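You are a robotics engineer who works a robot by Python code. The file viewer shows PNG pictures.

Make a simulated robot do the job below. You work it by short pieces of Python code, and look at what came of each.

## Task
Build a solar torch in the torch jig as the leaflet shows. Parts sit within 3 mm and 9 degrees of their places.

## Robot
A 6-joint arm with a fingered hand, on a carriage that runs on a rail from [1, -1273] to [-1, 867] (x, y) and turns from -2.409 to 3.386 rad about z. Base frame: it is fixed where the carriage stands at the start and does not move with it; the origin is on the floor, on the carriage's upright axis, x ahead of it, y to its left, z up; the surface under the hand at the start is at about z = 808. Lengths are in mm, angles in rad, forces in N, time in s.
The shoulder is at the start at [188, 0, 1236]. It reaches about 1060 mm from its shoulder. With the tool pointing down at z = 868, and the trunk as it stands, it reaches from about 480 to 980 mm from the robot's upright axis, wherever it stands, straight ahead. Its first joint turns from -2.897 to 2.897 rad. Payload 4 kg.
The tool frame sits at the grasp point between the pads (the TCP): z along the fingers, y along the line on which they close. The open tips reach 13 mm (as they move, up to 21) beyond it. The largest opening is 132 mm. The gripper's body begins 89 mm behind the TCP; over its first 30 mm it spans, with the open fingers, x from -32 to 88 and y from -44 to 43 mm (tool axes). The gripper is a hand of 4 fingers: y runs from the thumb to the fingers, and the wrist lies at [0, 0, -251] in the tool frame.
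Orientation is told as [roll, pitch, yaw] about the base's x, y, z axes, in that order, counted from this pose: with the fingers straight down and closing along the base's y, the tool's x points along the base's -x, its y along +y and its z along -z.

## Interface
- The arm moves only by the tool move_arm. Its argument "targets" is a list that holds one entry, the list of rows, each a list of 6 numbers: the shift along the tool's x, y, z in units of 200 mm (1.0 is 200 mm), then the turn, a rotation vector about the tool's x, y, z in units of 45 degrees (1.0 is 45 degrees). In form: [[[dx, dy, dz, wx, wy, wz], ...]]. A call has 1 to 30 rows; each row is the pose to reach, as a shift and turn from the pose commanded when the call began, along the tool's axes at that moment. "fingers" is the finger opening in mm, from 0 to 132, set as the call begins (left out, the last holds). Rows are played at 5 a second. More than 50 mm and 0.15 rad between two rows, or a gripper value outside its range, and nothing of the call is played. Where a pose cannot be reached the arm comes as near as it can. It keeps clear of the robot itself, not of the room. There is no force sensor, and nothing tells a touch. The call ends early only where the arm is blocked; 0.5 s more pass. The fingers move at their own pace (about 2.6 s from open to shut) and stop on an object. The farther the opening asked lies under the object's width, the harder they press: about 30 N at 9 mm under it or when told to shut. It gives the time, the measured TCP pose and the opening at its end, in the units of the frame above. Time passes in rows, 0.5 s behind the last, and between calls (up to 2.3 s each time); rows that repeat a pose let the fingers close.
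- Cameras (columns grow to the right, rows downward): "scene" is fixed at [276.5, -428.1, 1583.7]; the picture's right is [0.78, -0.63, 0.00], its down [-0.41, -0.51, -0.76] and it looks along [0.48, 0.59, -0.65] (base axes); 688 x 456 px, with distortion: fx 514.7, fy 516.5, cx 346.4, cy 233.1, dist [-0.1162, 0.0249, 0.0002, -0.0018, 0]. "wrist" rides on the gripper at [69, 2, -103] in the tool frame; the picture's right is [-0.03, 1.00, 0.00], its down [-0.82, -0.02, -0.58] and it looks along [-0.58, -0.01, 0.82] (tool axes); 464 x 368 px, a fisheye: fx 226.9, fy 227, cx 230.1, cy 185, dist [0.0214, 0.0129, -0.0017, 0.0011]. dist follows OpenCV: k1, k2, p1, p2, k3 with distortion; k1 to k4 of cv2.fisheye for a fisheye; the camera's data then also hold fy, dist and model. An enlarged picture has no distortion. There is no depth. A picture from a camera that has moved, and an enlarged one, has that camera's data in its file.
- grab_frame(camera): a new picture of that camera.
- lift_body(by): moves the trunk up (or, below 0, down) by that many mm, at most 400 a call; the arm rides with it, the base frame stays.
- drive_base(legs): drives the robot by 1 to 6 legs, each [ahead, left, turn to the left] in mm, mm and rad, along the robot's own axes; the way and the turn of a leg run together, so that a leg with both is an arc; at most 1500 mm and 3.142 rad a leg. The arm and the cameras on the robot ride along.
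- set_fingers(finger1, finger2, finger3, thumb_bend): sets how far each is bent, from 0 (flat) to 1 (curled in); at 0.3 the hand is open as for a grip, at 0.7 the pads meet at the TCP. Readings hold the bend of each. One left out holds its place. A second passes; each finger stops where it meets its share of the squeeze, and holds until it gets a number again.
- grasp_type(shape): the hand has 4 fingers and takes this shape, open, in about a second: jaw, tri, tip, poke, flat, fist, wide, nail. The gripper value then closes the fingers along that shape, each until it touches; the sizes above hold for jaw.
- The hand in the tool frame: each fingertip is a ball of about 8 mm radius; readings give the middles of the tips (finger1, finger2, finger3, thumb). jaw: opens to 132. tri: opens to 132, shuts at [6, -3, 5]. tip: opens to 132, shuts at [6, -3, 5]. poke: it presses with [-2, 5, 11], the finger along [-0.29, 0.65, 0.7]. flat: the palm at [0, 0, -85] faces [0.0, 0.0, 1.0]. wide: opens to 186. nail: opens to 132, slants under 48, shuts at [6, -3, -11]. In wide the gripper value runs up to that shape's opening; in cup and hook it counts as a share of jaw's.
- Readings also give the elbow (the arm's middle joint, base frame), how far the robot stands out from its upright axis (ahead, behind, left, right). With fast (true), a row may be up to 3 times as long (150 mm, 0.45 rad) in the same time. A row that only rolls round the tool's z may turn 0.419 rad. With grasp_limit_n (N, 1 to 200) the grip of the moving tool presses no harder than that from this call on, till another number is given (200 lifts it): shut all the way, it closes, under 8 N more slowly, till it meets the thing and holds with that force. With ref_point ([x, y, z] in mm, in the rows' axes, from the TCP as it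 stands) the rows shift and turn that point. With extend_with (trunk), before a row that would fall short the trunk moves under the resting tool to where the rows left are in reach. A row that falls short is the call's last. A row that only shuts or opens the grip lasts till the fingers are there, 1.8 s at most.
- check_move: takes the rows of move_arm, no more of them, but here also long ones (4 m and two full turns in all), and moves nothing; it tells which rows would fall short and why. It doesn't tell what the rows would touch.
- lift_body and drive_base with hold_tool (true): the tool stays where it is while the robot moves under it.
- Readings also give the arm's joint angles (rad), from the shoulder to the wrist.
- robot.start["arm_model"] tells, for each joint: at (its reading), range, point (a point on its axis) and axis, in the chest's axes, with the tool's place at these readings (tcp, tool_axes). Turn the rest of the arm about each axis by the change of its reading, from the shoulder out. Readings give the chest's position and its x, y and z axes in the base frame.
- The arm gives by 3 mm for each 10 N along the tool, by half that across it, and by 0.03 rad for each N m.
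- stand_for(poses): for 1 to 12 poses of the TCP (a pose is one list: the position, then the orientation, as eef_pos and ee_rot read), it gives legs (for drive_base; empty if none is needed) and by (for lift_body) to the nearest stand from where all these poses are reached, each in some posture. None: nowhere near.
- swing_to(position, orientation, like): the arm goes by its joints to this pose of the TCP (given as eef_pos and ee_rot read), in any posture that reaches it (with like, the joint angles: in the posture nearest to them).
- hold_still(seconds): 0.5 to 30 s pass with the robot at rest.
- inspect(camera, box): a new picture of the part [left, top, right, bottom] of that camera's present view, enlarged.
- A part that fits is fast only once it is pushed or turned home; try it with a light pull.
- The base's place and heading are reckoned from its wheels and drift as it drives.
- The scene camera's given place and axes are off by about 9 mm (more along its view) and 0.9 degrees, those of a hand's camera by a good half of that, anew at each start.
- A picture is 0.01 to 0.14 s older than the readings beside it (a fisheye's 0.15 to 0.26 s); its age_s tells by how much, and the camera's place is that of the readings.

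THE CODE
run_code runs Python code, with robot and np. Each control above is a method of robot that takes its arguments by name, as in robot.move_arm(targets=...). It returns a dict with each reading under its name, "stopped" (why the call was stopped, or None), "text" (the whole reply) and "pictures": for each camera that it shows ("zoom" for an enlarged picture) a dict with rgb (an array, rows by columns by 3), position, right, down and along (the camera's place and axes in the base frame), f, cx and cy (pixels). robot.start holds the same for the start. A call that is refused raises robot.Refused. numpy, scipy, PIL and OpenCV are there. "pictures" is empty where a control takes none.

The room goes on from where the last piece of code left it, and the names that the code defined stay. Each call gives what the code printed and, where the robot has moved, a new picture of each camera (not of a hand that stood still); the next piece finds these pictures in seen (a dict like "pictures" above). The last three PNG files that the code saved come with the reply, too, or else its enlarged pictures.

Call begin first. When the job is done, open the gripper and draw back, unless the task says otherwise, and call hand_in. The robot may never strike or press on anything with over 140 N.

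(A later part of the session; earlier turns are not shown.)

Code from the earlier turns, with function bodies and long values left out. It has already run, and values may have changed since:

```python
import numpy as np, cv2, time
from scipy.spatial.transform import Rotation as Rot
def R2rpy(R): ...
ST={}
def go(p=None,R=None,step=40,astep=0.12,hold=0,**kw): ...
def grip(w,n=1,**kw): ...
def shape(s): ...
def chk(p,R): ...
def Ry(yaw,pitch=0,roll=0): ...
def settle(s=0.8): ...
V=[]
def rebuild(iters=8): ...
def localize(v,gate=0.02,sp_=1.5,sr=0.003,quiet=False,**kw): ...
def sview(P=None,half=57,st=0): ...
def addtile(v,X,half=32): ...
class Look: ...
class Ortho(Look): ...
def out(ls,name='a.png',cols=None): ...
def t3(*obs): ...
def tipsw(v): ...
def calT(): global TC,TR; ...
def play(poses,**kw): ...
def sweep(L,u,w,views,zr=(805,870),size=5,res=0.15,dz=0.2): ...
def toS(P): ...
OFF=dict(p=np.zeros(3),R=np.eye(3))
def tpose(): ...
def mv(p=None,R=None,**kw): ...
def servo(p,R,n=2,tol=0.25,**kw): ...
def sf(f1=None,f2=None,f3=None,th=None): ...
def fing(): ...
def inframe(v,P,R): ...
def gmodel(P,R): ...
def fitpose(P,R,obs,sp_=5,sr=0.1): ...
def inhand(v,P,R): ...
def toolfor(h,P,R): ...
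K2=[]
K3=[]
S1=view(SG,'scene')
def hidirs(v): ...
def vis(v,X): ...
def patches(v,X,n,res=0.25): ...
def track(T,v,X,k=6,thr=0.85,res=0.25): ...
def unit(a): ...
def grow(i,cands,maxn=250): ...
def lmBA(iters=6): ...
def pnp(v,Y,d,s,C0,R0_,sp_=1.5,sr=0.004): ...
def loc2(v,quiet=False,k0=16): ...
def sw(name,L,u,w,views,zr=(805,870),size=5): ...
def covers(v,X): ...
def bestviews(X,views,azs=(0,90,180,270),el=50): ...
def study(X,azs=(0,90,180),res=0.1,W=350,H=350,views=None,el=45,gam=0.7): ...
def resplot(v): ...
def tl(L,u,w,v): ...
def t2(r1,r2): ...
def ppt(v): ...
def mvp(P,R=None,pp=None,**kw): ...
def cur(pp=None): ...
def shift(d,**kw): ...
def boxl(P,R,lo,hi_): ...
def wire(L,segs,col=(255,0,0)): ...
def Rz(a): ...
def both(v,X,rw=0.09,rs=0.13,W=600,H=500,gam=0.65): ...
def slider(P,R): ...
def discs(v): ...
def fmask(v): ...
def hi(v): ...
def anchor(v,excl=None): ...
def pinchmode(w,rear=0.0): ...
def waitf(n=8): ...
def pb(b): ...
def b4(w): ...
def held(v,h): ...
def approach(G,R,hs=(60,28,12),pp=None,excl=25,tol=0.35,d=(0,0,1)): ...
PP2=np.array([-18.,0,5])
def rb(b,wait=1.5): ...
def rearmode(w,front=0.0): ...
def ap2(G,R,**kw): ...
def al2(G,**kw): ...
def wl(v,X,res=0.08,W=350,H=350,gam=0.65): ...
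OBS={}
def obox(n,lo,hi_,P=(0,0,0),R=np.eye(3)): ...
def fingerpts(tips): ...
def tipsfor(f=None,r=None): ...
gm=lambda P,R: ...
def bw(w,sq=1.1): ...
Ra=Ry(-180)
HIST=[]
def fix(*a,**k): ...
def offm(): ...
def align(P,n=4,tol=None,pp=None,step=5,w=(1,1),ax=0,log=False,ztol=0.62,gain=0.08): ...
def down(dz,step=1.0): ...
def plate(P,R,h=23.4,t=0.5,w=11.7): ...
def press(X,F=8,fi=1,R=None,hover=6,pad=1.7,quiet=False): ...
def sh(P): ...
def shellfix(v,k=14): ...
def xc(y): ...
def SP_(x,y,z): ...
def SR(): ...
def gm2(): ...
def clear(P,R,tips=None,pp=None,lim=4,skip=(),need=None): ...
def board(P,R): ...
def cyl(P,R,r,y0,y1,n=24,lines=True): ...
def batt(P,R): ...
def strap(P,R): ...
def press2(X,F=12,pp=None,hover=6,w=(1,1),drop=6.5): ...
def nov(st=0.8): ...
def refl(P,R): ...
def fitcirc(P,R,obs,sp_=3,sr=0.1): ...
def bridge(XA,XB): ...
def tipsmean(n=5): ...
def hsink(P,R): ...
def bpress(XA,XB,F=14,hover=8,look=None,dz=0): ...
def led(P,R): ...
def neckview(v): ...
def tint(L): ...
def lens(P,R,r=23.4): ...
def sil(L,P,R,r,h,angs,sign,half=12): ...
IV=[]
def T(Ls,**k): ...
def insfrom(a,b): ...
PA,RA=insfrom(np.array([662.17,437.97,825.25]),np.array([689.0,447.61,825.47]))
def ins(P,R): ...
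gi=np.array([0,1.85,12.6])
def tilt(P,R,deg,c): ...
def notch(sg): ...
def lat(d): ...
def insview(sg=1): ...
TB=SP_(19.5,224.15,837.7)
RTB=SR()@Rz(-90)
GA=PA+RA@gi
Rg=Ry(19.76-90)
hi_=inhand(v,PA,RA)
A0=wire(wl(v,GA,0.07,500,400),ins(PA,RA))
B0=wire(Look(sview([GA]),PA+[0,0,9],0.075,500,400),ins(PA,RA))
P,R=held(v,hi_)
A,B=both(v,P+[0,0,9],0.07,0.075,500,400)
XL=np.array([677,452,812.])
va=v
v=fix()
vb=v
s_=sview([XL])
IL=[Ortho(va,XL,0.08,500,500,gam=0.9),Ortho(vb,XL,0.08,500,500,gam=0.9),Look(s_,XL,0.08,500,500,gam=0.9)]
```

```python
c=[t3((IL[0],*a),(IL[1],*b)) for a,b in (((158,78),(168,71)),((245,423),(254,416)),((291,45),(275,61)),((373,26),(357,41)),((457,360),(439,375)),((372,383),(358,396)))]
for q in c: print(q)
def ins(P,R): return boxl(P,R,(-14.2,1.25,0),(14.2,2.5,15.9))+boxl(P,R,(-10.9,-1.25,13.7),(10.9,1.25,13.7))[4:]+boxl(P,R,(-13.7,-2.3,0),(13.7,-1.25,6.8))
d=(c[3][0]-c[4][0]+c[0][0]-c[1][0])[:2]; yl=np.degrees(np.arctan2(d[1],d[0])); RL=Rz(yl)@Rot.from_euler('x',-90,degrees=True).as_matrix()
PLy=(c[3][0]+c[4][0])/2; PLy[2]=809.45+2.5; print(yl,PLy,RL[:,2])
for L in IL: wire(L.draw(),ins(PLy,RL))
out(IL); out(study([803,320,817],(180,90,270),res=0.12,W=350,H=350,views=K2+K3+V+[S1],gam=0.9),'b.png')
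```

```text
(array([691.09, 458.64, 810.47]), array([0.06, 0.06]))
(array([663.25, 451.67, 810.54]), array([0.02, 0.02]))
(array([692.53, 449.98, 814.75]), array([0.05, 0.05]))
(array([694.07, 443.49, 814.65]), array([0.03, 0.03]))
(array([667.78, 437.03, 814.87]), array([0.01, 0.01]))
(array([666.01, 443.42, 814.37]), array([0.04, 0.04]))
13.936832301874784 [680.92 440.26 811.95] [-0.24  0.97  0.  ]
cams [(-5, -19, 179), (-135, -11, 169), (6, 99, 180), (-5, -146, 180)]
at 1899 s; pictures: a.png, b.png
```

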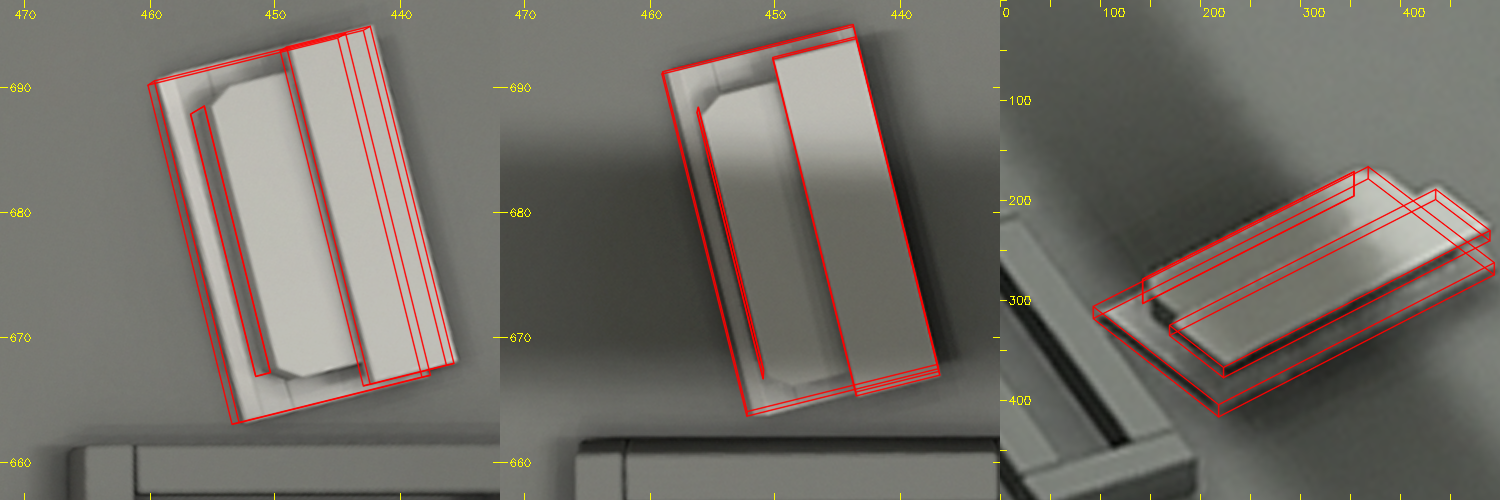

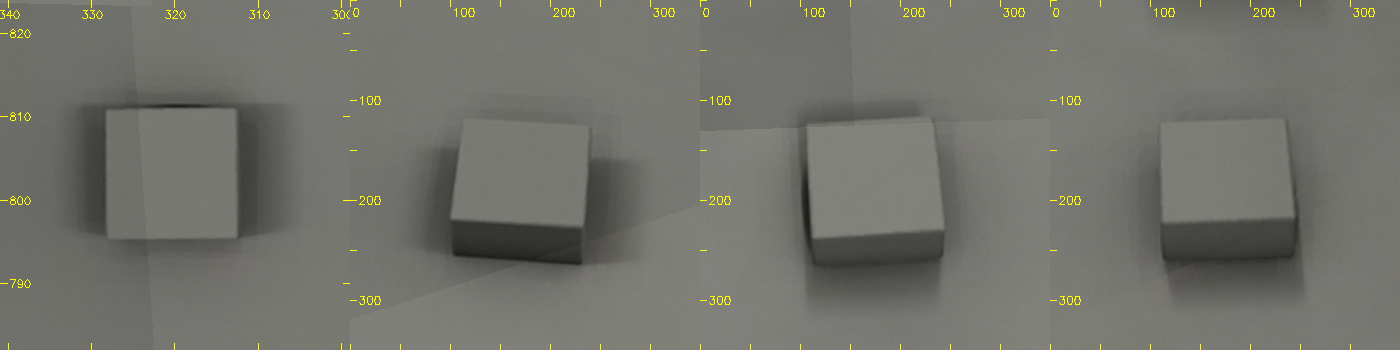

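```python
def ins(P,R): return boxl(P,R,(-14.2,1.25,0),(14.2,2.5,15.6))+boxl(P,R,(-10.9,-1.25,13.4),(10.9,1.25,13.4))[4:]+boxl(P,R,(-13.7,-2.3,0),(13.7,-1.25,6.8))
PN=np.array([-18,0,-10.7]); Rg=Ry(-180+yl,8.5); GL=PLy+RL@[0,0,7.2]; GL[2]=809.45+4.6
print(GL,GL+Rg@[36,0,0]); grip(27,5); fing()
v=approach(GL,Rg,hs=(45,20,8),pp=PN); v=align(GL+[0,0,2.5],pp=PN,n=2,step=2)
A,B=both(v,GL,0.1,0.16,600,500)
for L in (A,B): wire(L,ins(PLy,RL))
out([A,B]); fing(); print(tipsw(v))
```

```text
[679.19 447.25 814.05] [713.75 455.83 819.37]
tips [[18.3, 22.1, -11.3], [-18.1, 21.5, -11.3], [-17.9, -21.1, -10.3], [18.3, -21.7, -10.7]] bend [0.67, 0.67, 0.67, 0.51] open 26.9
align n 43 err [ 0.34 -0.33  1.36] rpy [   0.02    8.29 -165.97]
align n 42 err [ 0.37 -0.2  -0.22] rpy [   0.09    8.32 -165.96]
align n 64 err [ 0.33 -0.25  0.58] rpy [   0.06    8.3  -165.97]
tips [[18.3, 22.1, -11.3], [-18.1, 21.5, -11.3], [-17.9, -21.1, -10.3], [18.3, -21.7, -10.7]] bend [0.67, 0.67, 0.67, 0.51] open 26.9
[[719.64 434.25 822.99]
 [684.55 426.09 817.73]
 [674.56 467.51 816.73]
 [709.11 476.76 822.35]]
at 1909 s; pictures: scene, wrist, a.png
```

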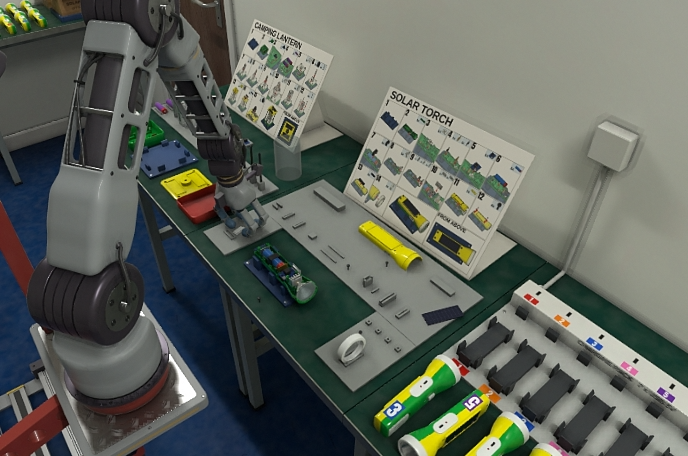

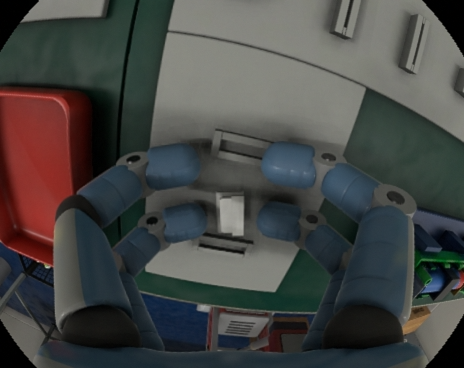

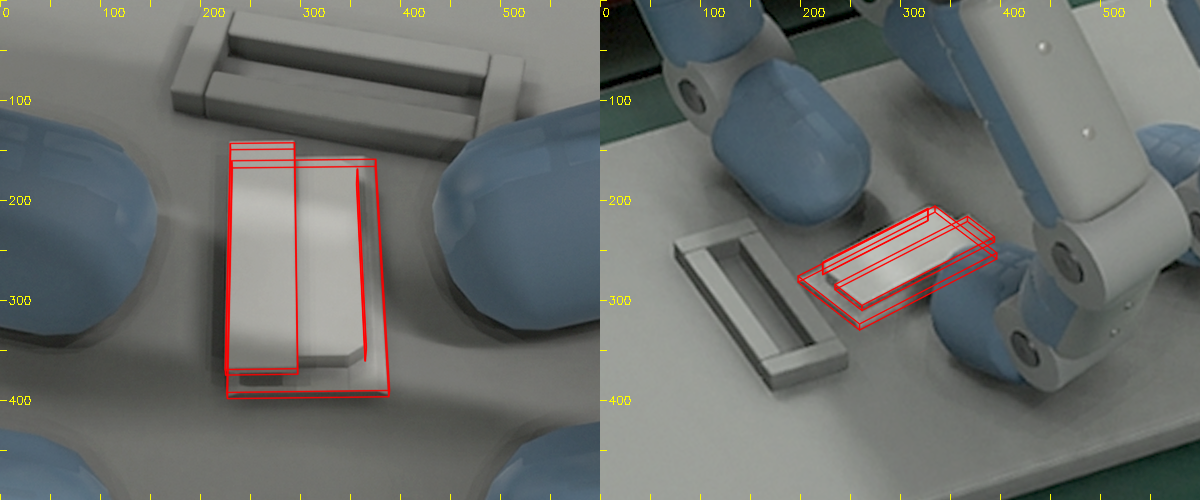

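```python
o=dict(OFF); n=len(HIST)
for d in (2,1,1):
    go(ST['cp']+[0,0,-d],step=1); v=fix(quiet=True); print(cur(PN),'give',v['tp'][2]-v['cp'][2]-o['p'][2])
grip(8,10,grasp_limit_n=5); settle(1); v=fix(quiet=True); fing()
A,B=both(v,GL,0.08,0.12,600,500)
for L in (A,B): wire(L,ins(PLy,RL))
out([A,B])
```

```text
[679.61 447.   815.43] give 0.27101932814173324
[679.56 447.01 815.39] give 1.2162490642083412
[679.47 447.28 815.44] give 2.2412513018325626
tips [[17.7, 7.1, -13.2], [-17.6, 12.8, -11.2], [-18.8, -13.3, -12.5], [18.5, -12.5, -13.1]] bend [0.76, 0.72, 0.72, 0.57] open 10.2
at 1918 s; pictures: scene, wrist, a.png
```

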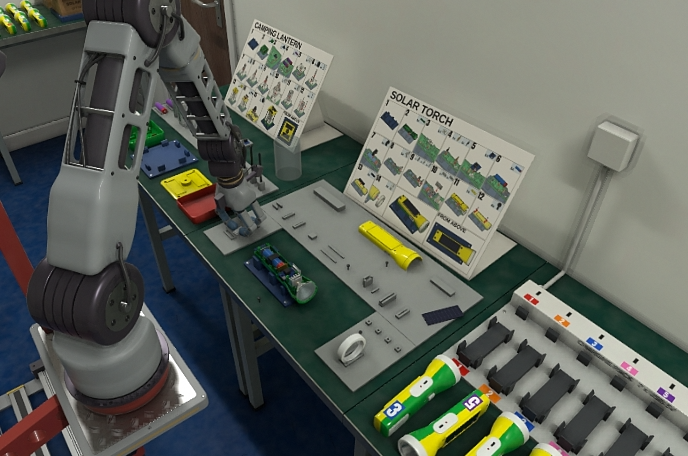

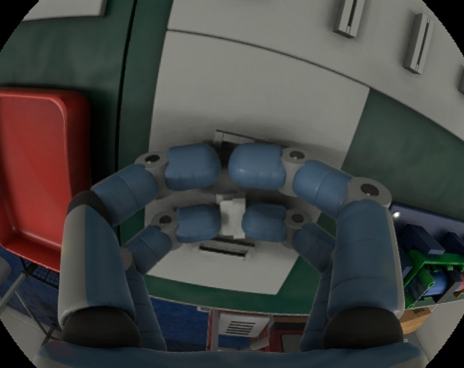

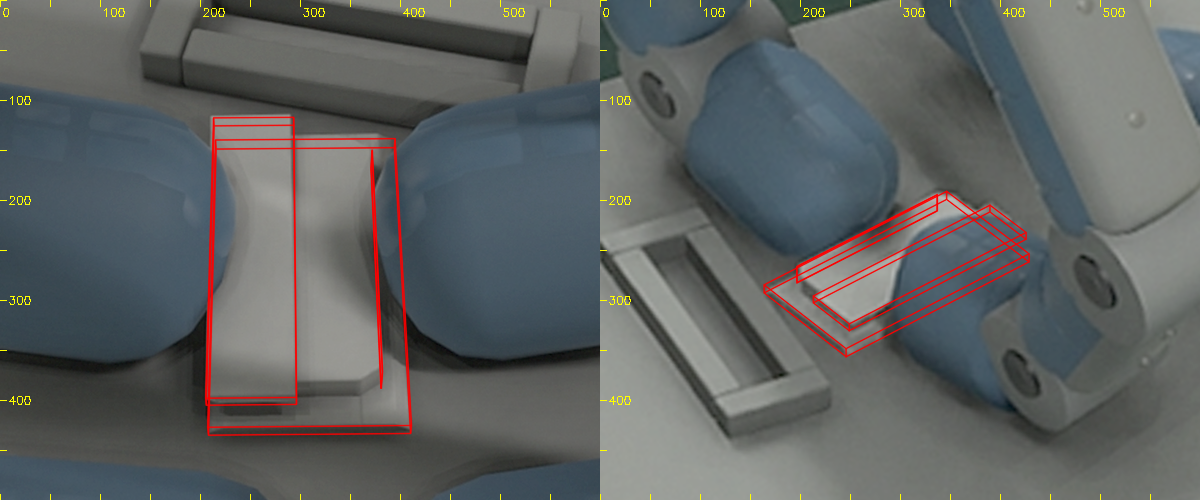

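```python
hL=inhand(v,PLy,RL); OFF.update(o); del HIST[n:]
shift([0,0,6],step=3); v=fix(quiet=True); P,R=held(v,hL); A,B=both(v,P+RL@[0,0,7],0.08,0.12,600,500)
for L in (A,B): wire(L,ins(P,R))
out([A,B]); fing(); print(P-PLy)
```

```text
tips [[18.4, 12.1, -11.0], [-18.4, 12.4, -9.8], [-18.0, -11.4, -10.6], [18.1, -11.7, -10.8]] bend [0.73, 0.72, 0.73, 0.58] open 8.0
[-0.22 -0.21  4.52]
at 1920 s; pictures: scene, wrist, a.png
```

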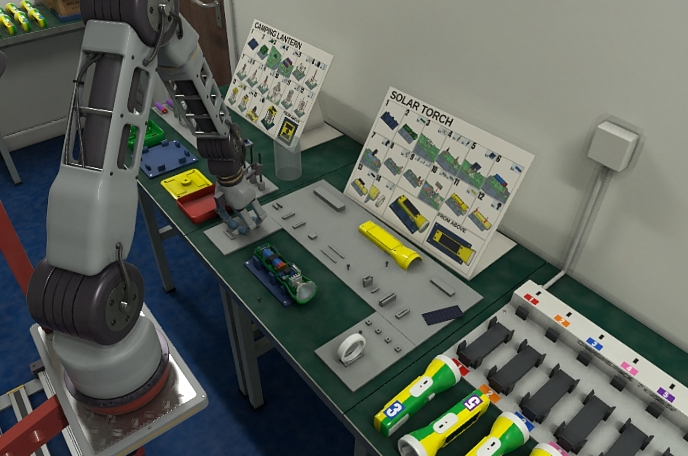

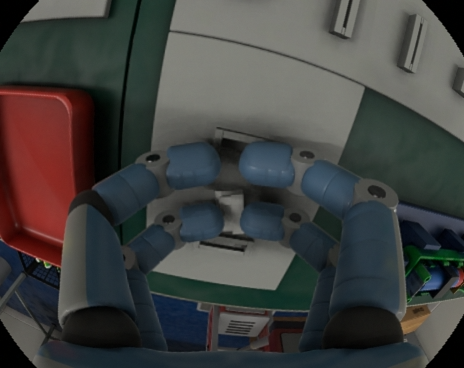

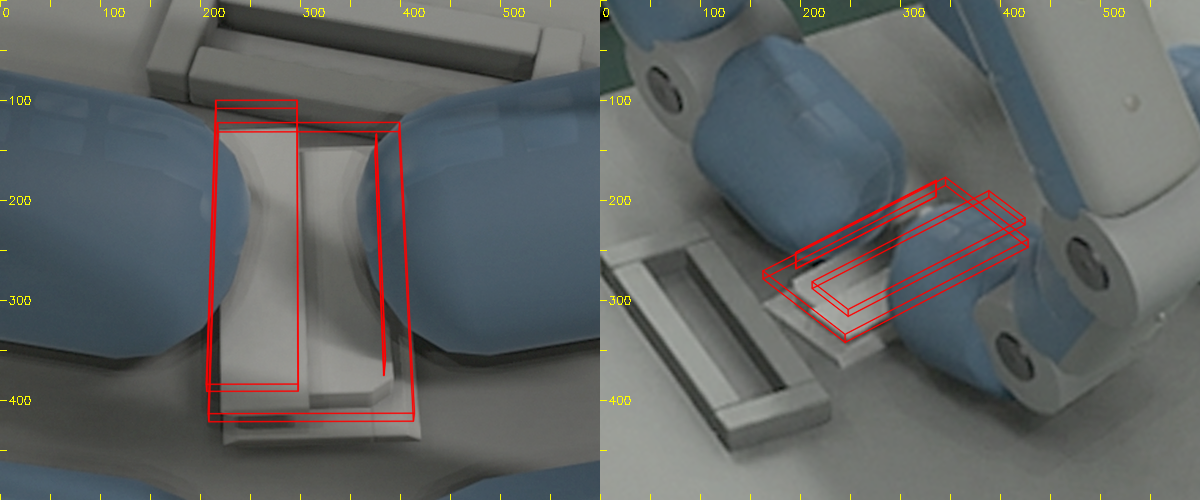

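```python
grip(24,4); shift([0,0,45],step=10); mv([670,440,895],Ry(-120),step=20); mv([672,445,885],Ry(-76),step=20); rearmode(4); rb(0.695)
v=fix(); addtile(v,XL,36); s_=sview([XL,[612,397,809]]); XC=np.array([612,397,809.45]); addtile(v,XC,32)
PLy=PLy+RL@[0,0,1.0]
IL=[Ortho(v,XL,0.08,500,500,gam=0.9),Look(s_,XL,0.08,500,500,gam=0.9)]
for L in IL: wire(L,ins(PLy,RL))
out(IL); out([Ortho(w,XC,0.1,330,330,gam=0.9) for w in (v,s_,IV[0],IV[4])],'b.png')
```

```text
tips [[18.1, 102.3, -13.1], [-17.7, 9.6, 5.3], [-17.2, -10.2, 5.0], [18.3, -104.9, -15.0]] bend [0.0, 0.69, 0.69, 0.15] open 193.9
tips [[18.1, 102.3, -13.1], [-17.7, 9.6, 5.3], [-17.2, -10.2, 5.0], [18.3, -104.9, -15.0]] bend [0.0, 0.69, 0.69, 0.15] open 193.9
loc 82/193 med 0.00046 sd 0.08 tool [672.62 444.36 884.13] [  0.1   -0.17 -75.92] -cmd [-1.35 -1.69 -1.95]
at 1949 s; pictures: scene, wrist, a.png, b.png
```

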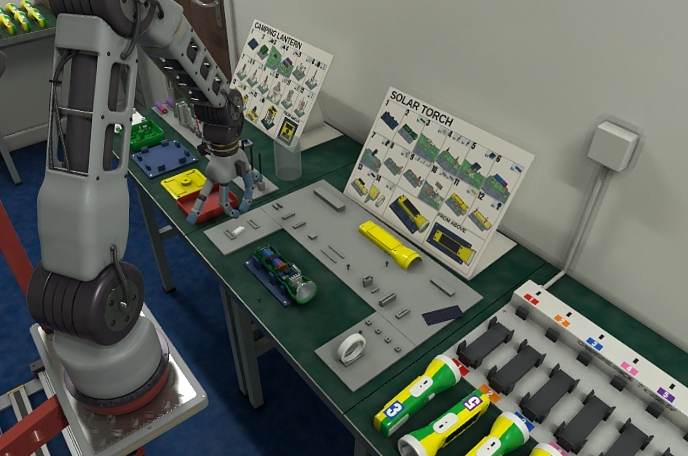

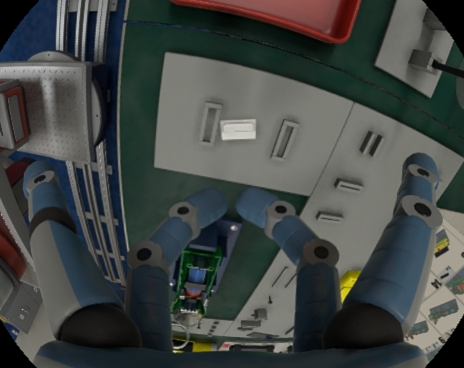

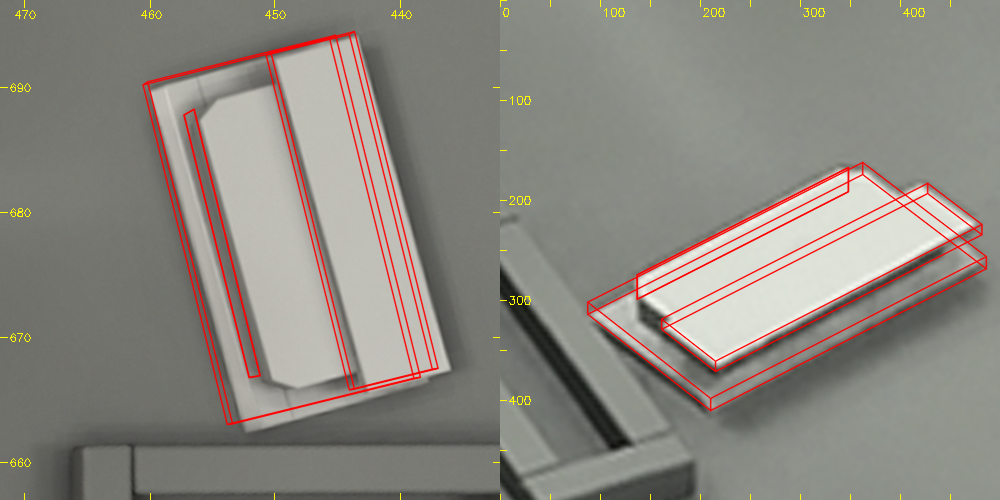

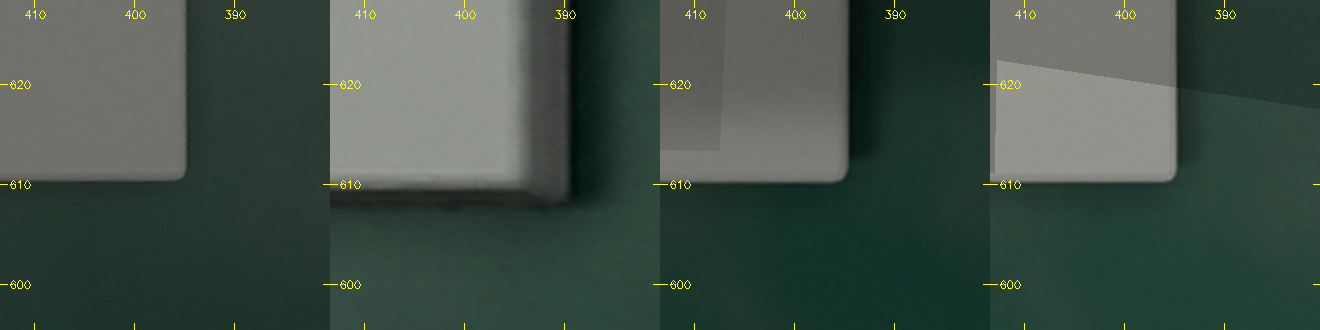

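```python
PLy=PLy+[-0.3,-0.8,0]; CN=np.array([610.1,394.5,809.45]); pd=np.array([0,-2.3,5.0]); D0=PLy+RL@pd; print(D0)
v=approach(D0+[0,0,7.5],Ry(yl-90),hs=(30,12,4),pp=PP2); hD=inhand(v,PLy+[0,0,4],RL)
o=dict(OFF); n=len(HIST); down(5.3); v=fix(quiet=True); print(cur(PP2)-D0,'give',v['tp'][2]-v['cp'][2]-o['p'][2]); hD=inhand(v,PLy,RL)
shift([4,-15,0],step=3); shift([0,-22,0],step=4); v=fix(quiet=True); P,R=held(v,hD); A,B=both(v,P+R@[0,0,7],0.09,0.12,600,450)
for L in (A,B): wire(L,ins(P,R))
out([A,B]); print(P,cur(PP2))
```

```text
[679.18 445.29 814.25]
align n 47 err [-0.49  0.25  0.44] rpy [  0.13  -0.01 -75.89]
align n 42 err [ 0.25 -0.32 -0.13] rpy [  0.12   0.01 -75.9 ]
[ 0.49 -0.18  6.74] give 0.6803053453173789
[684.67 404.43 811.81] [683.96 409.11 820.85]
at 1962 s; pictures: scene, wrist, a.png
```

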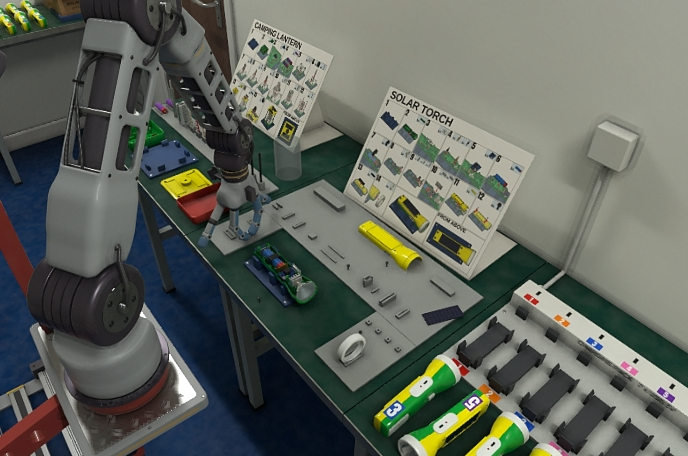

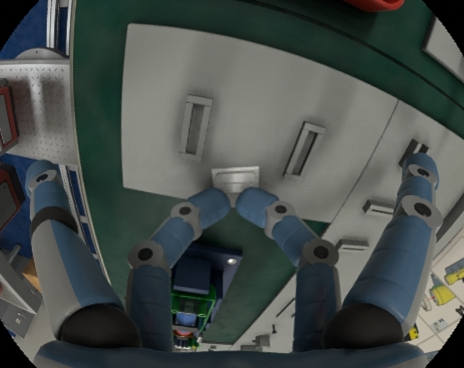

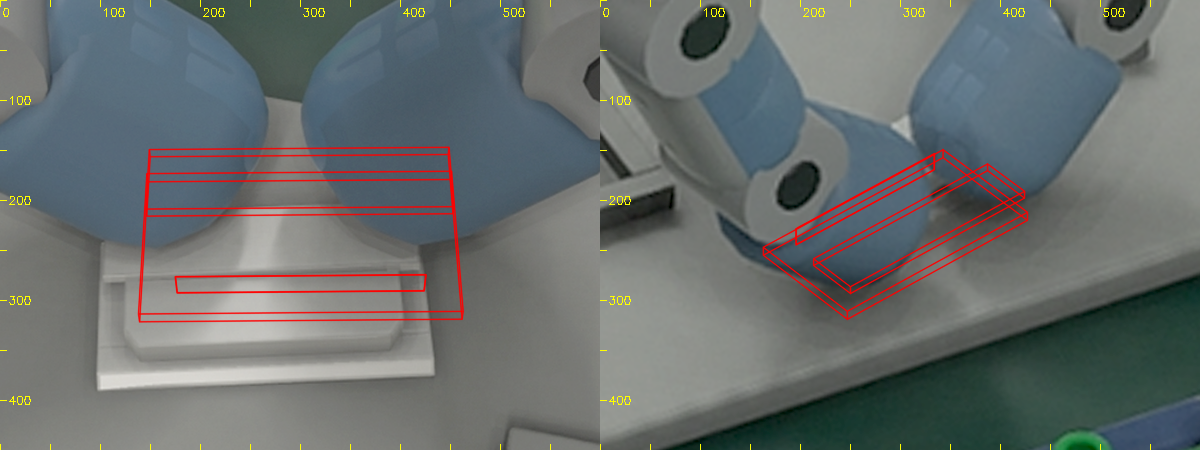

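```python
OFF.update(o); del HIST[n:]
shift([0,0,30],step=8); rb(0.585); waitf(); v=fix(); XL=np.array([684,419,812.]); addtile(v,XL,36); s_=sview([XL])
PLy=np.array([686.0,411.4,811.95]); IL=[Ortho(v,XL,0.07,600,550,gam=0.9),Look(s_,XL,0.07,600,550,gam=0.9)]
for L in IL: wire(L,ins(PLy,RL))
out(IL)
```

```text
tips [[18.1, 102.3, -13.1], [-18.0, 22.9, 4.5], [-18.1, -22.3, 4.5], [18.1, -103.6, -13.8]] bend [0.0, 0.61, 0.62, 0.14] open 192.6
loc 73/162 med 0.00056 sd 0.05 tool [679.54 425.6  854.82] [  0.16  -0.09 -75.91] -cmd [-1.27 -1.36 -1.97]
at 1969 s; pictures: scene, wrist, a.png
```

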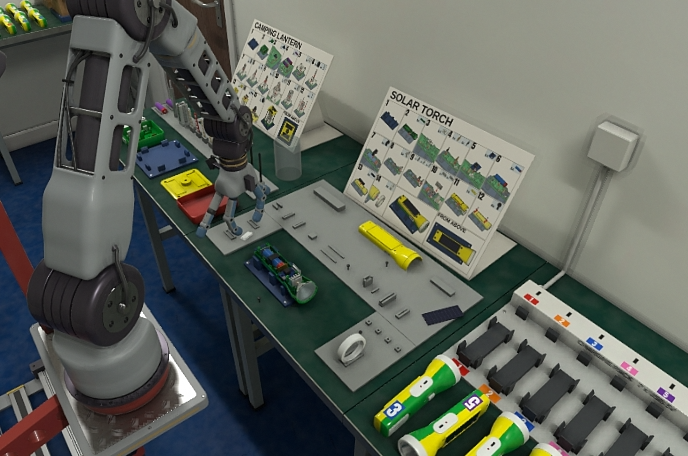

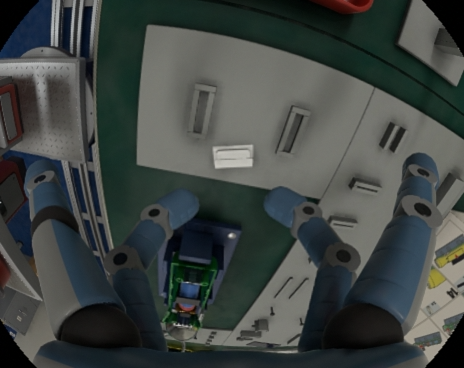

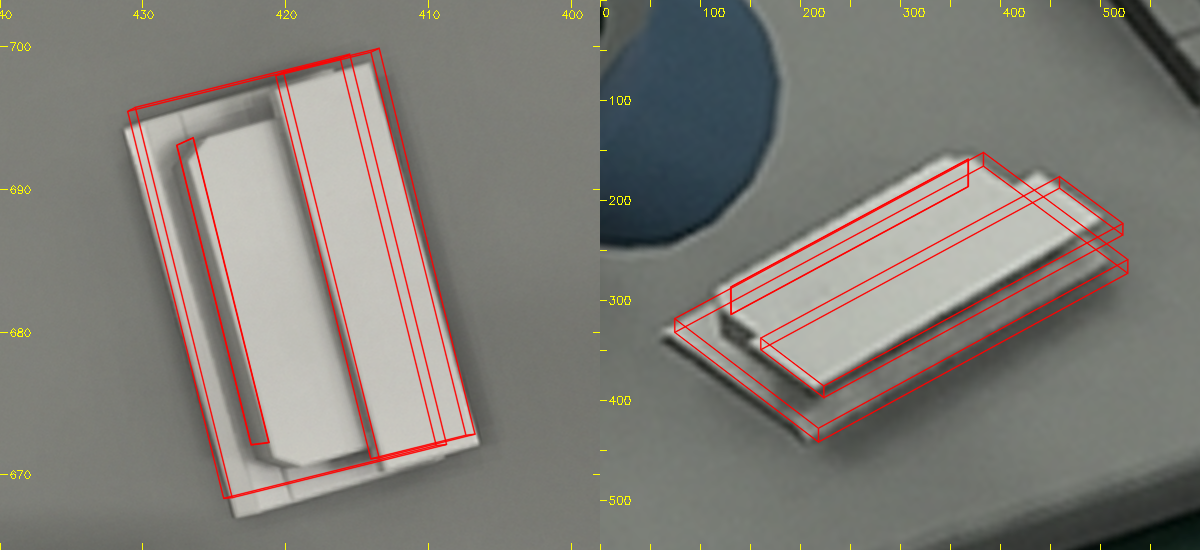

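```python
PLy=PLy+[-1.05,-0.15,0]; yl=15.4; RL=Rz(yl)@Rot.from_euler('x',-90,degrees=True).as_matrix(); D0=PLy+RL@[0,0,3.8]; D0[2]=809.45+8.0
clear(D0,Ry(yl-90),pp=PP2,skip=('insA',),lim=3)
v=approach(D0,Ry(yl-90),hs=(20,8),pp=PP2); v=al2(D0,step=2); rb(0.615); rb(0.634); v=fix(quiet=True); hD=inhand(v,PLy,RL); A0=wire(wl(v,PLy+RL@[0,0,7],0.09,480,400),ins(PLy,RL))
shift([-8,-7,0],step=3); shift([-17,0,0],step=4); v=fix(quiet=True); P,R=held(v,hD); A,B=both(v,P+R@[0,0,7],0.09,0.12,480,400)
for L in (A,B): wire(L,ins(P,R))
out([A0,A,B]); print(P,cur(PP2))
```

```text
clear: ['trayL-f2tip -0.1', 'holdB-f2tip -0.6']
align n 77 err [-0.24  0.26  0.32] rpy [ -0.04   0.38 -74.89]
align n 63 err [ 0.13 -0.18 -0.07] rpy [  0.01   0.41 -74.88]
tips [[18.1, 102.3, -13.1], [-18.5, 22.3, 4.4], [-18.8, -23.0, 5.4], [18.1, -103.6, -13.8]] bend [0.0, 0.61, 0.61, 0.13] open 192.4
tips [[18.1, 102.3, -13.1], [-18.7, 20.0, 4.9], [-18.0, -19.3, 4.9], [18.1, -103.6, -13.8]] bend [0.0, 0.63, 0.63, 0.14] open 192.4
[660.11 404.77 812.59] [659.21 408.24 817.99]
at 1984 s; pictures: scene, wrist, a.png
```

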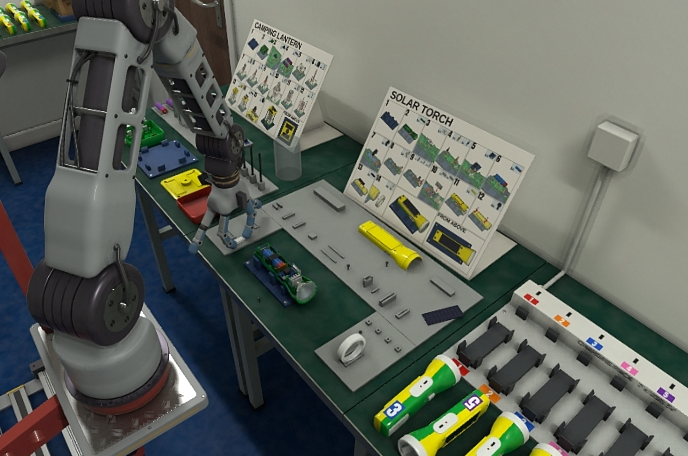

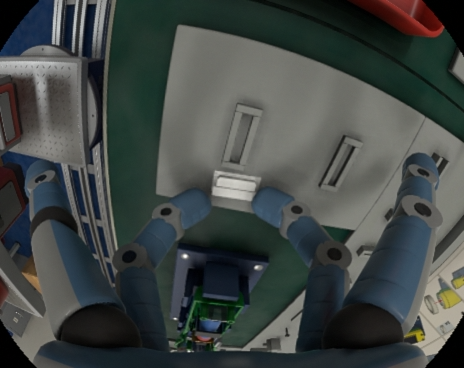

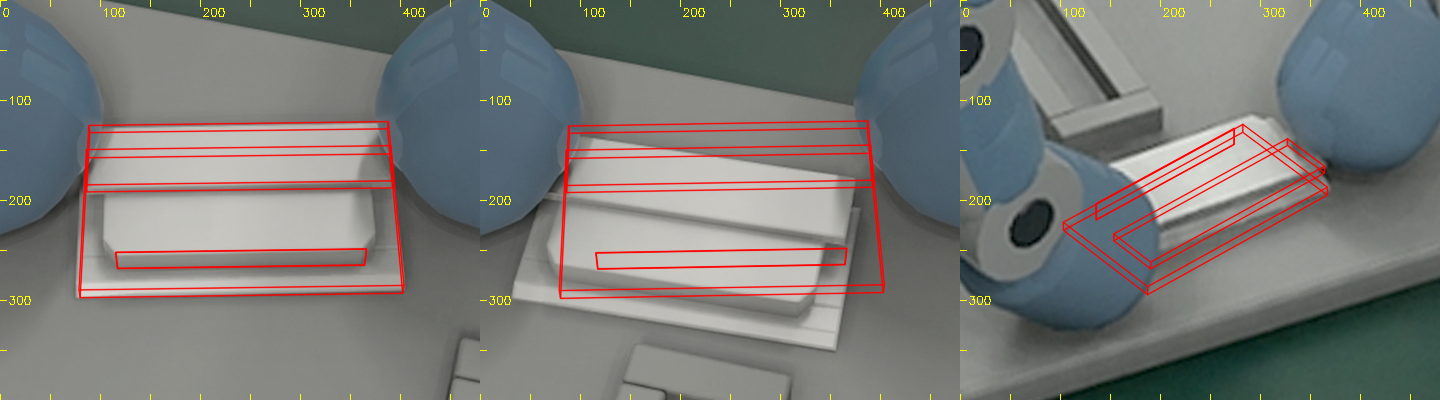

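```python
rb(0.595); shift([0,0,10],step=4); v=fix(); XL=np.array([660,415,812.]); addtile(v,XL,36); s_=sview([XL])
IL=[Ortho(v,XL,0.07,600,550,gam=0.9),Look(s_,XL,0.07,600,550,gam=0.9)]
def lying(x,y,yaw): return np.array([x,y,811.95]),Rz(yaw)@Rot.from_euler('x',-90,degrees=True).as_matrix()
yl=5; PLy,RL=lying(661.3,407.9,yl)
for L in IL: wire(L,ins(PLy,RL))
out(IL)
```

```text
tips [[18.1, 102.3, -13.1], [-17.4, 26.0, 5.1], [-17.4, -26.1, 4.6], [18.1, -103.6, -13.8]] bend [0.0, 0.59, 0.59, 0.12] open 192.6
loc 51/122 med 0.00064 sd 0.04 tool [654.39 425.53 832.71] [ -0.16   0.36 -74.91] -cmd [-1.27 -0.94 -1.43]
at 1988 s; pictures: scene, wrist, a.png
```

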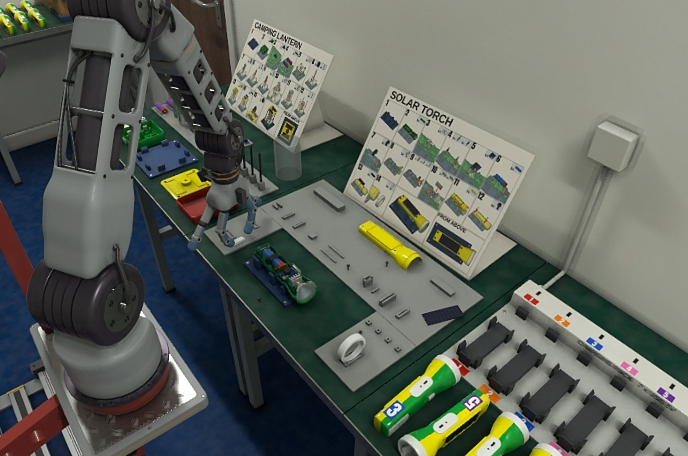

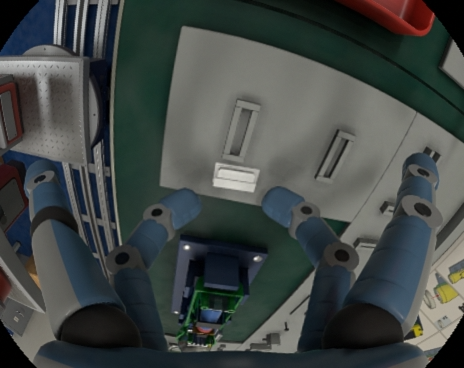

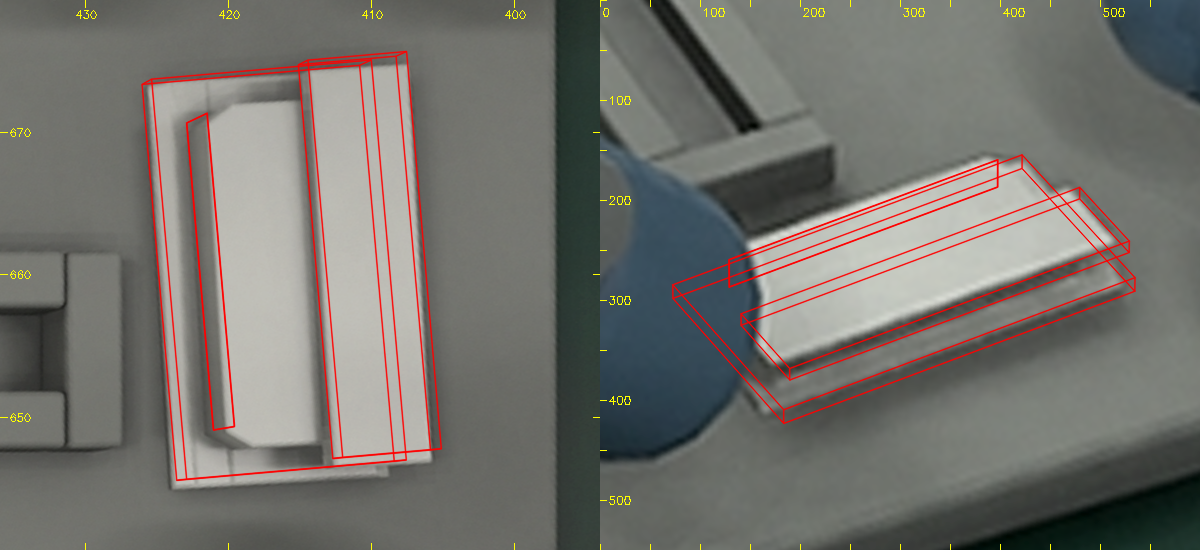

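```python
yl=3.8; PLy,RL=lying(660.6,408.2,yl); D0=PLy+RL@[0,0,3.8]; D0[2]=809.45+7.0
clear(D0,Ry(yl-90),pp=PP2,skip=('insA','tray'),lim=3,need=0)
mvp(D0+[0,0,8],Ry(yl-90),pp=PP2,step=4); v=al2(D0,step=2); rb(0.618); rb(0.634); rb(0.647); v=fix(quiet=True); hD=inhand(v,PLy,RL); A0=wire(wl(v,PLy+RL@[0,0,7],0.09,480,400),ins(PLy,RL))
shift([-28,-3,0],step=4); v=fix(quiet=True); P,R=held(v,hD); A,B=both(v,P+R@[0,0,7],0.09,0.12,480,400)
for L in (A,B): wire(L,ins(P,R))
out([A0,A,B]); print(P,cur(PP2))
```

```text
clear: ok
align n 55 err [ 0.5   0.01 -0.14] rpy [  0.25  -0.09 -86.02]
tips [[18.1, 102.3, -13.1], [-17.6, 22.4, 4.7], [-17.6, -22.7, 5.0], [18.1, -103.6, -13.8]] bend [0.0, 0.61, 0.61, 0.13] open 192.7
tips [[18.1, 102.3, -13.1], [-18.1, 20.6, 5.1], [-18.0, -19.8, 5.2], [18.1, -103.6, -13.8]] bend [0.0, 0.63, 0.63, 0.14] open 192.7
tips [[18.1, 102.3, -13.1], [-18.1, 18.4, 4.7], [-17.8, -18.5, 5.8], [18.1, -103.6, -13.8]] bend [0.0, 0.64, 0.63, 0.14] open 192.7
[632.25 405.13 812.34] [632.44 408.9  817.11]
at 2003 s; pictures: scene, wrist, a.png
```

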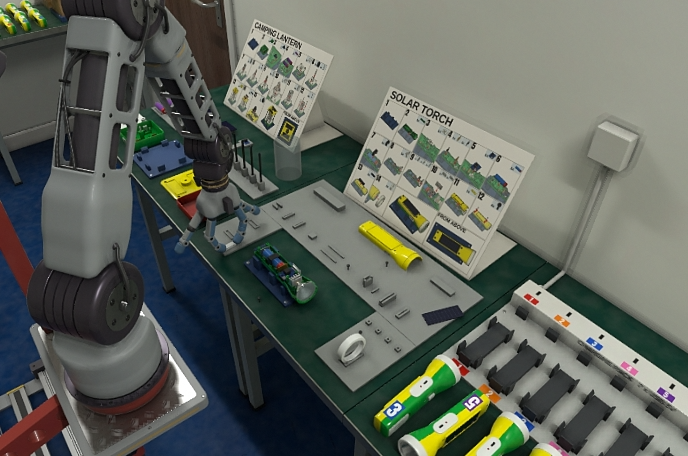

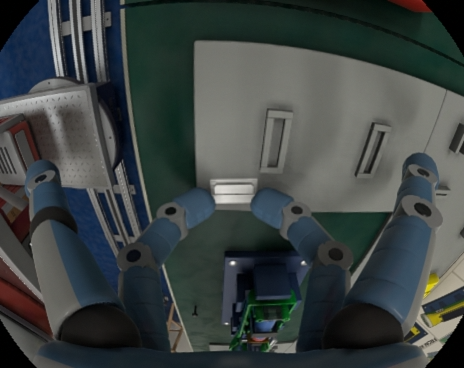

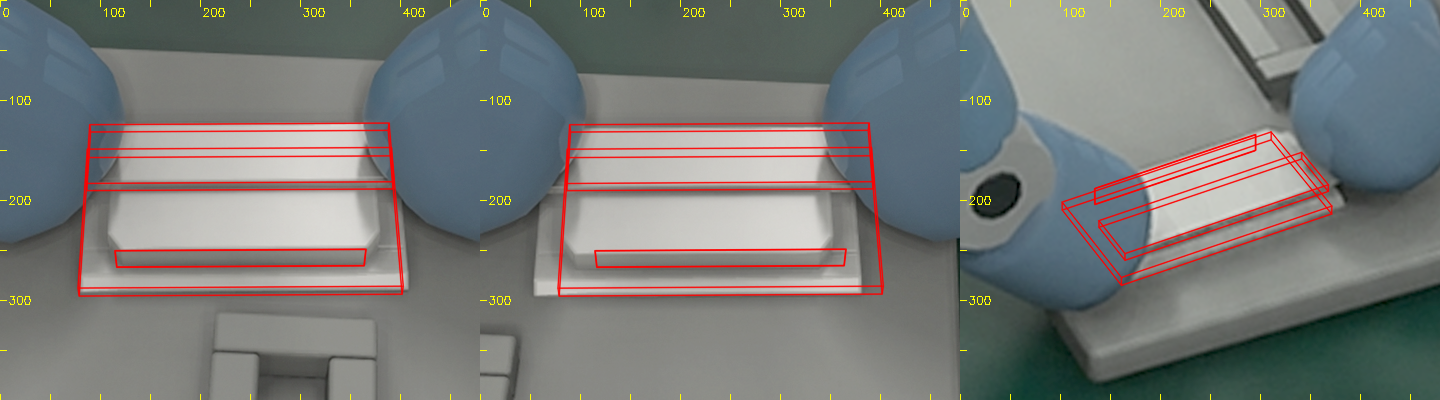

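```python
z=cur(PP2)[2]-0.3
mvp([622,406.5,z],Ry(-135),pp=PP2,step=1.5,astep=0.05); v=fix(quiet=True); P,R=held(v,hD); A,B=both(v,P+R@[0,0,7],0.1,0.13,600,480)
for L in (A,B): wire(L,ins(P,R))
out([A,B]); print(P,cur(PP2)); fing()
```

```text
[619.16 404.13 812.27] [622.13 406.44 817.05]
tips [[18.1, 102.3, -13.1], [-17.4, 19.5, 4.2], [-18.3, -17.1, 6.1], [18.1, -103.6, -13.8]] bend [0.0, 0.63, 0.65, 0.15] open 192.7
at 2008 s; pictures: scene, wrist, a.png
```

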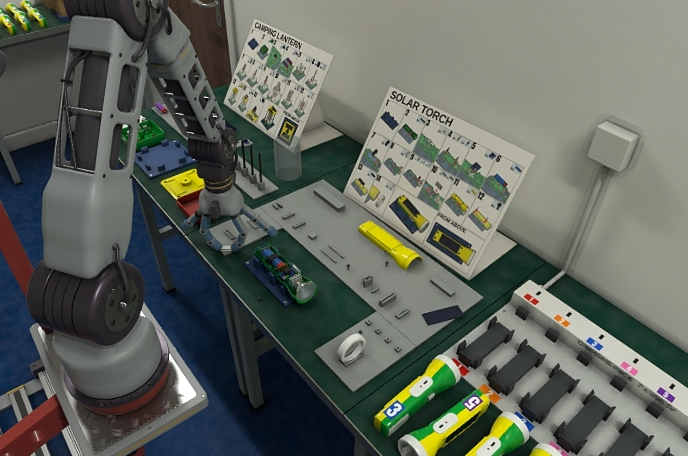

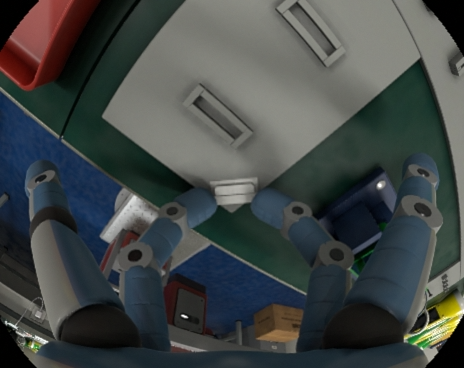

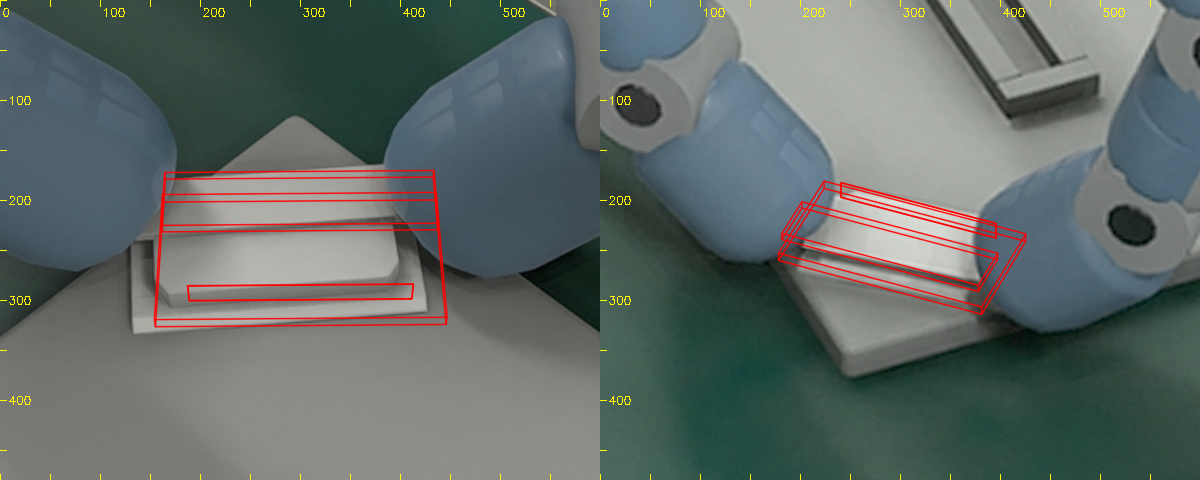

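```python
dg=np.array([0.7071,0.7071,0]); lt=np.array([0.7071,-0.7071,0]); T_=CN+dg*8.0-lt*1.3; T_[2]=z
mvp(T_,Ry(-138),pp=PP2,step=1.5); v=fix(quiet=True); print(cur(PP2)); rb(0.595); shift([0,0,14],step=4); v=fix(); XL=CN+dg*11+[0,0,2.5]; addtile(v,XL,40); s_=sview([XL])
yl=-45; PLy,RL=lying(*(CN+dg*4.3)[:2],yl)
IL=[Ortho(v,XL,0.07,600,550,a=lt,b=-dg,gam=0.9),Look(s_,XL,0.07,600,550,gam=0.9)]
for L in IL: wire(L,ins(PLy,RL))
out([L.im for L in IL])
```

```text
[614.46 400.78 816.91]
tips [[18.1, 102.3, -13.1], [-17.9, 25.5, 5.7], [-17.8, -25.6, 5.5], [18.1, -103.6, -13.8]] bend [0.0, 0.59, 0.59, 0.12] open 192.8
loc 36/119 med 0.00087 sd 0.14 tool [628.06 412.92 835.41] [  -0.23   -0.23 -138.04] -cmd [-1.29 -1.27 -0.99]
at 2014 s; pictures: scene, wrist, a.png
```

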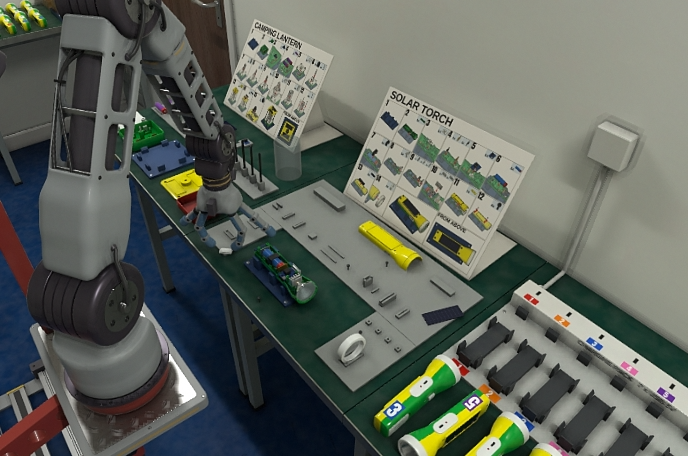

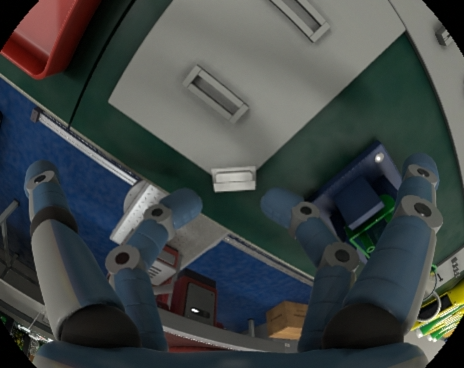

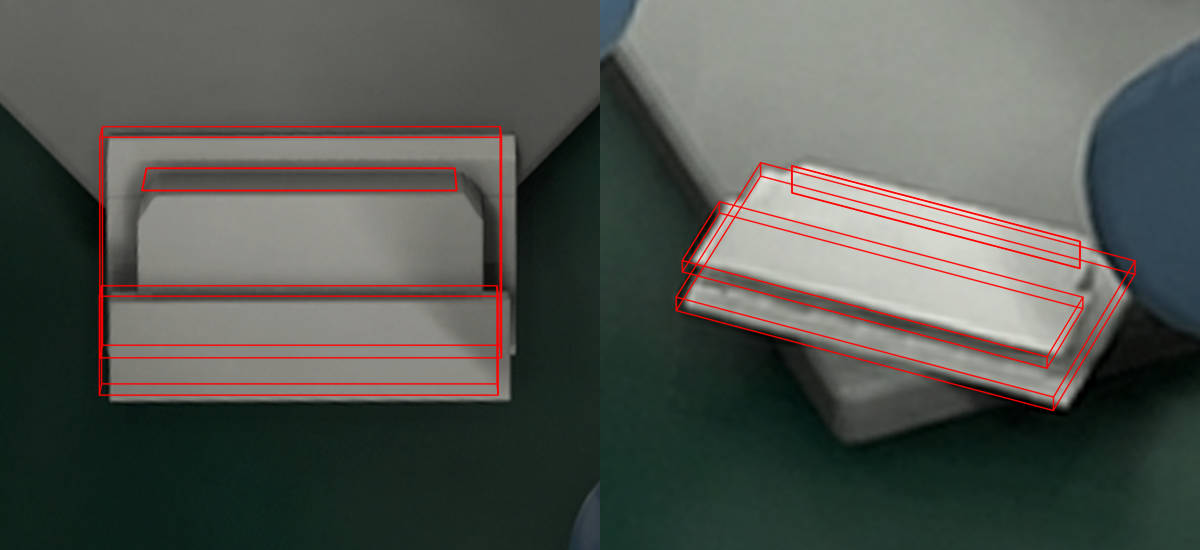

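```python
PLy,RL=lying(*(CN+dg*3.9+lt*0.75)[:2],-45); OBS.pop('insA',None)
Rg=Ry(45,55); GL=PLy+RL@[0,0.1,4.2]; print(GL,Rg[:,2],Rg[:,0])
BK_=np.array([803.2,320.3,817.5]); h_=(Rg.T@(PLy-(GL-Rg@PP2)),Rg.T@RL)
for yw in (180,90,-90,0):
    p,R=toolfor(h_,BK_,Rz(yw)); print(yw,np.degrees(R2rpy(R))); clear(p,R,tipsfor(None,34),lim=6); print(chk(p,R).split('\n')[0])
OBS.pop('trayL'); obox('trayL',(610.1,394.5,800),(770,498.3,809.5)); clear(GL,Rg,tipsfor(None,36),PP2,lim=6); print(chk(GL-Rg@PP2,Rg))
```

```text
[616.36 399.7  811.85] [-0.58 -0.58 -0.57] [-0.41 -0.41  0.82]
180 [  0. -35. -90.]
clear: ['table-f1tip 4.4', 'tray-f1tip -1.7', 'longblk-f1tip -1.1']
every row is in reach
90 [  0. -35. 180.]
clear: ['table-f1tip 4.4', 'tray-f1tip -1.7']
every row is in reach
-90 [ -0. -35.   0.]
clear: ['table-f1tip 4.4', 'tray-thtip 1.1', 'trayL-f1tip -1.7', 'jigstop-body -1.7', 'sh_postR+-body 1.4', 'sh_ribS+-body 5.7', 'sh_wall--body 5.6', 'sh_postR--body -5.8', 'sh_clip2--body 3.3', 'sh_ribS--body -1.2', 'sh_tail-body -3.8', 'sh_spring-body -9.3', 'sh_batt-body -5.2', 'sh_strap-body 3.0']
every row is in reach
0 [ -0. -35.  90.]
clear: ['table-f1tip 4.4', 'tray-thtip -1.7', 'jigplate-f1tip -3.7', 'sh_floor-f1tip 2.2', 'yellow-thtip -6.7']
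every row is in reach
clear: ['table-f2tip 0.5', 'jigstop-thtip 1.6', 'cheek+0-thtip 3.3', 'sh_wall+-thtip -1.6', 'sh_postR+-thtip -5.7', 'sh_ribS+-thtip 1.6', 'sh_tail-thtip -1.7', 'sh_spring-thtip 1.2', 'trayL-f2tip 4.3']
would fall short: row 1 (row 1: joint 6 at its end (1 is at the shoulder); short by 19.0 mm and 2.147 rad; another posture of the arm reaches the last pose; with extend_with the robot looks for a place from which the rows are in reach)
fingertips at the last pose, as now bent (base frame): [[538.0, 470.0, 850.0], [596.0, 420.0, 810.0], [633.0, 383.0, 810.0], [685.0, 325.0, 850.0]]
at 2014 s; pictures: scene, wrist
```

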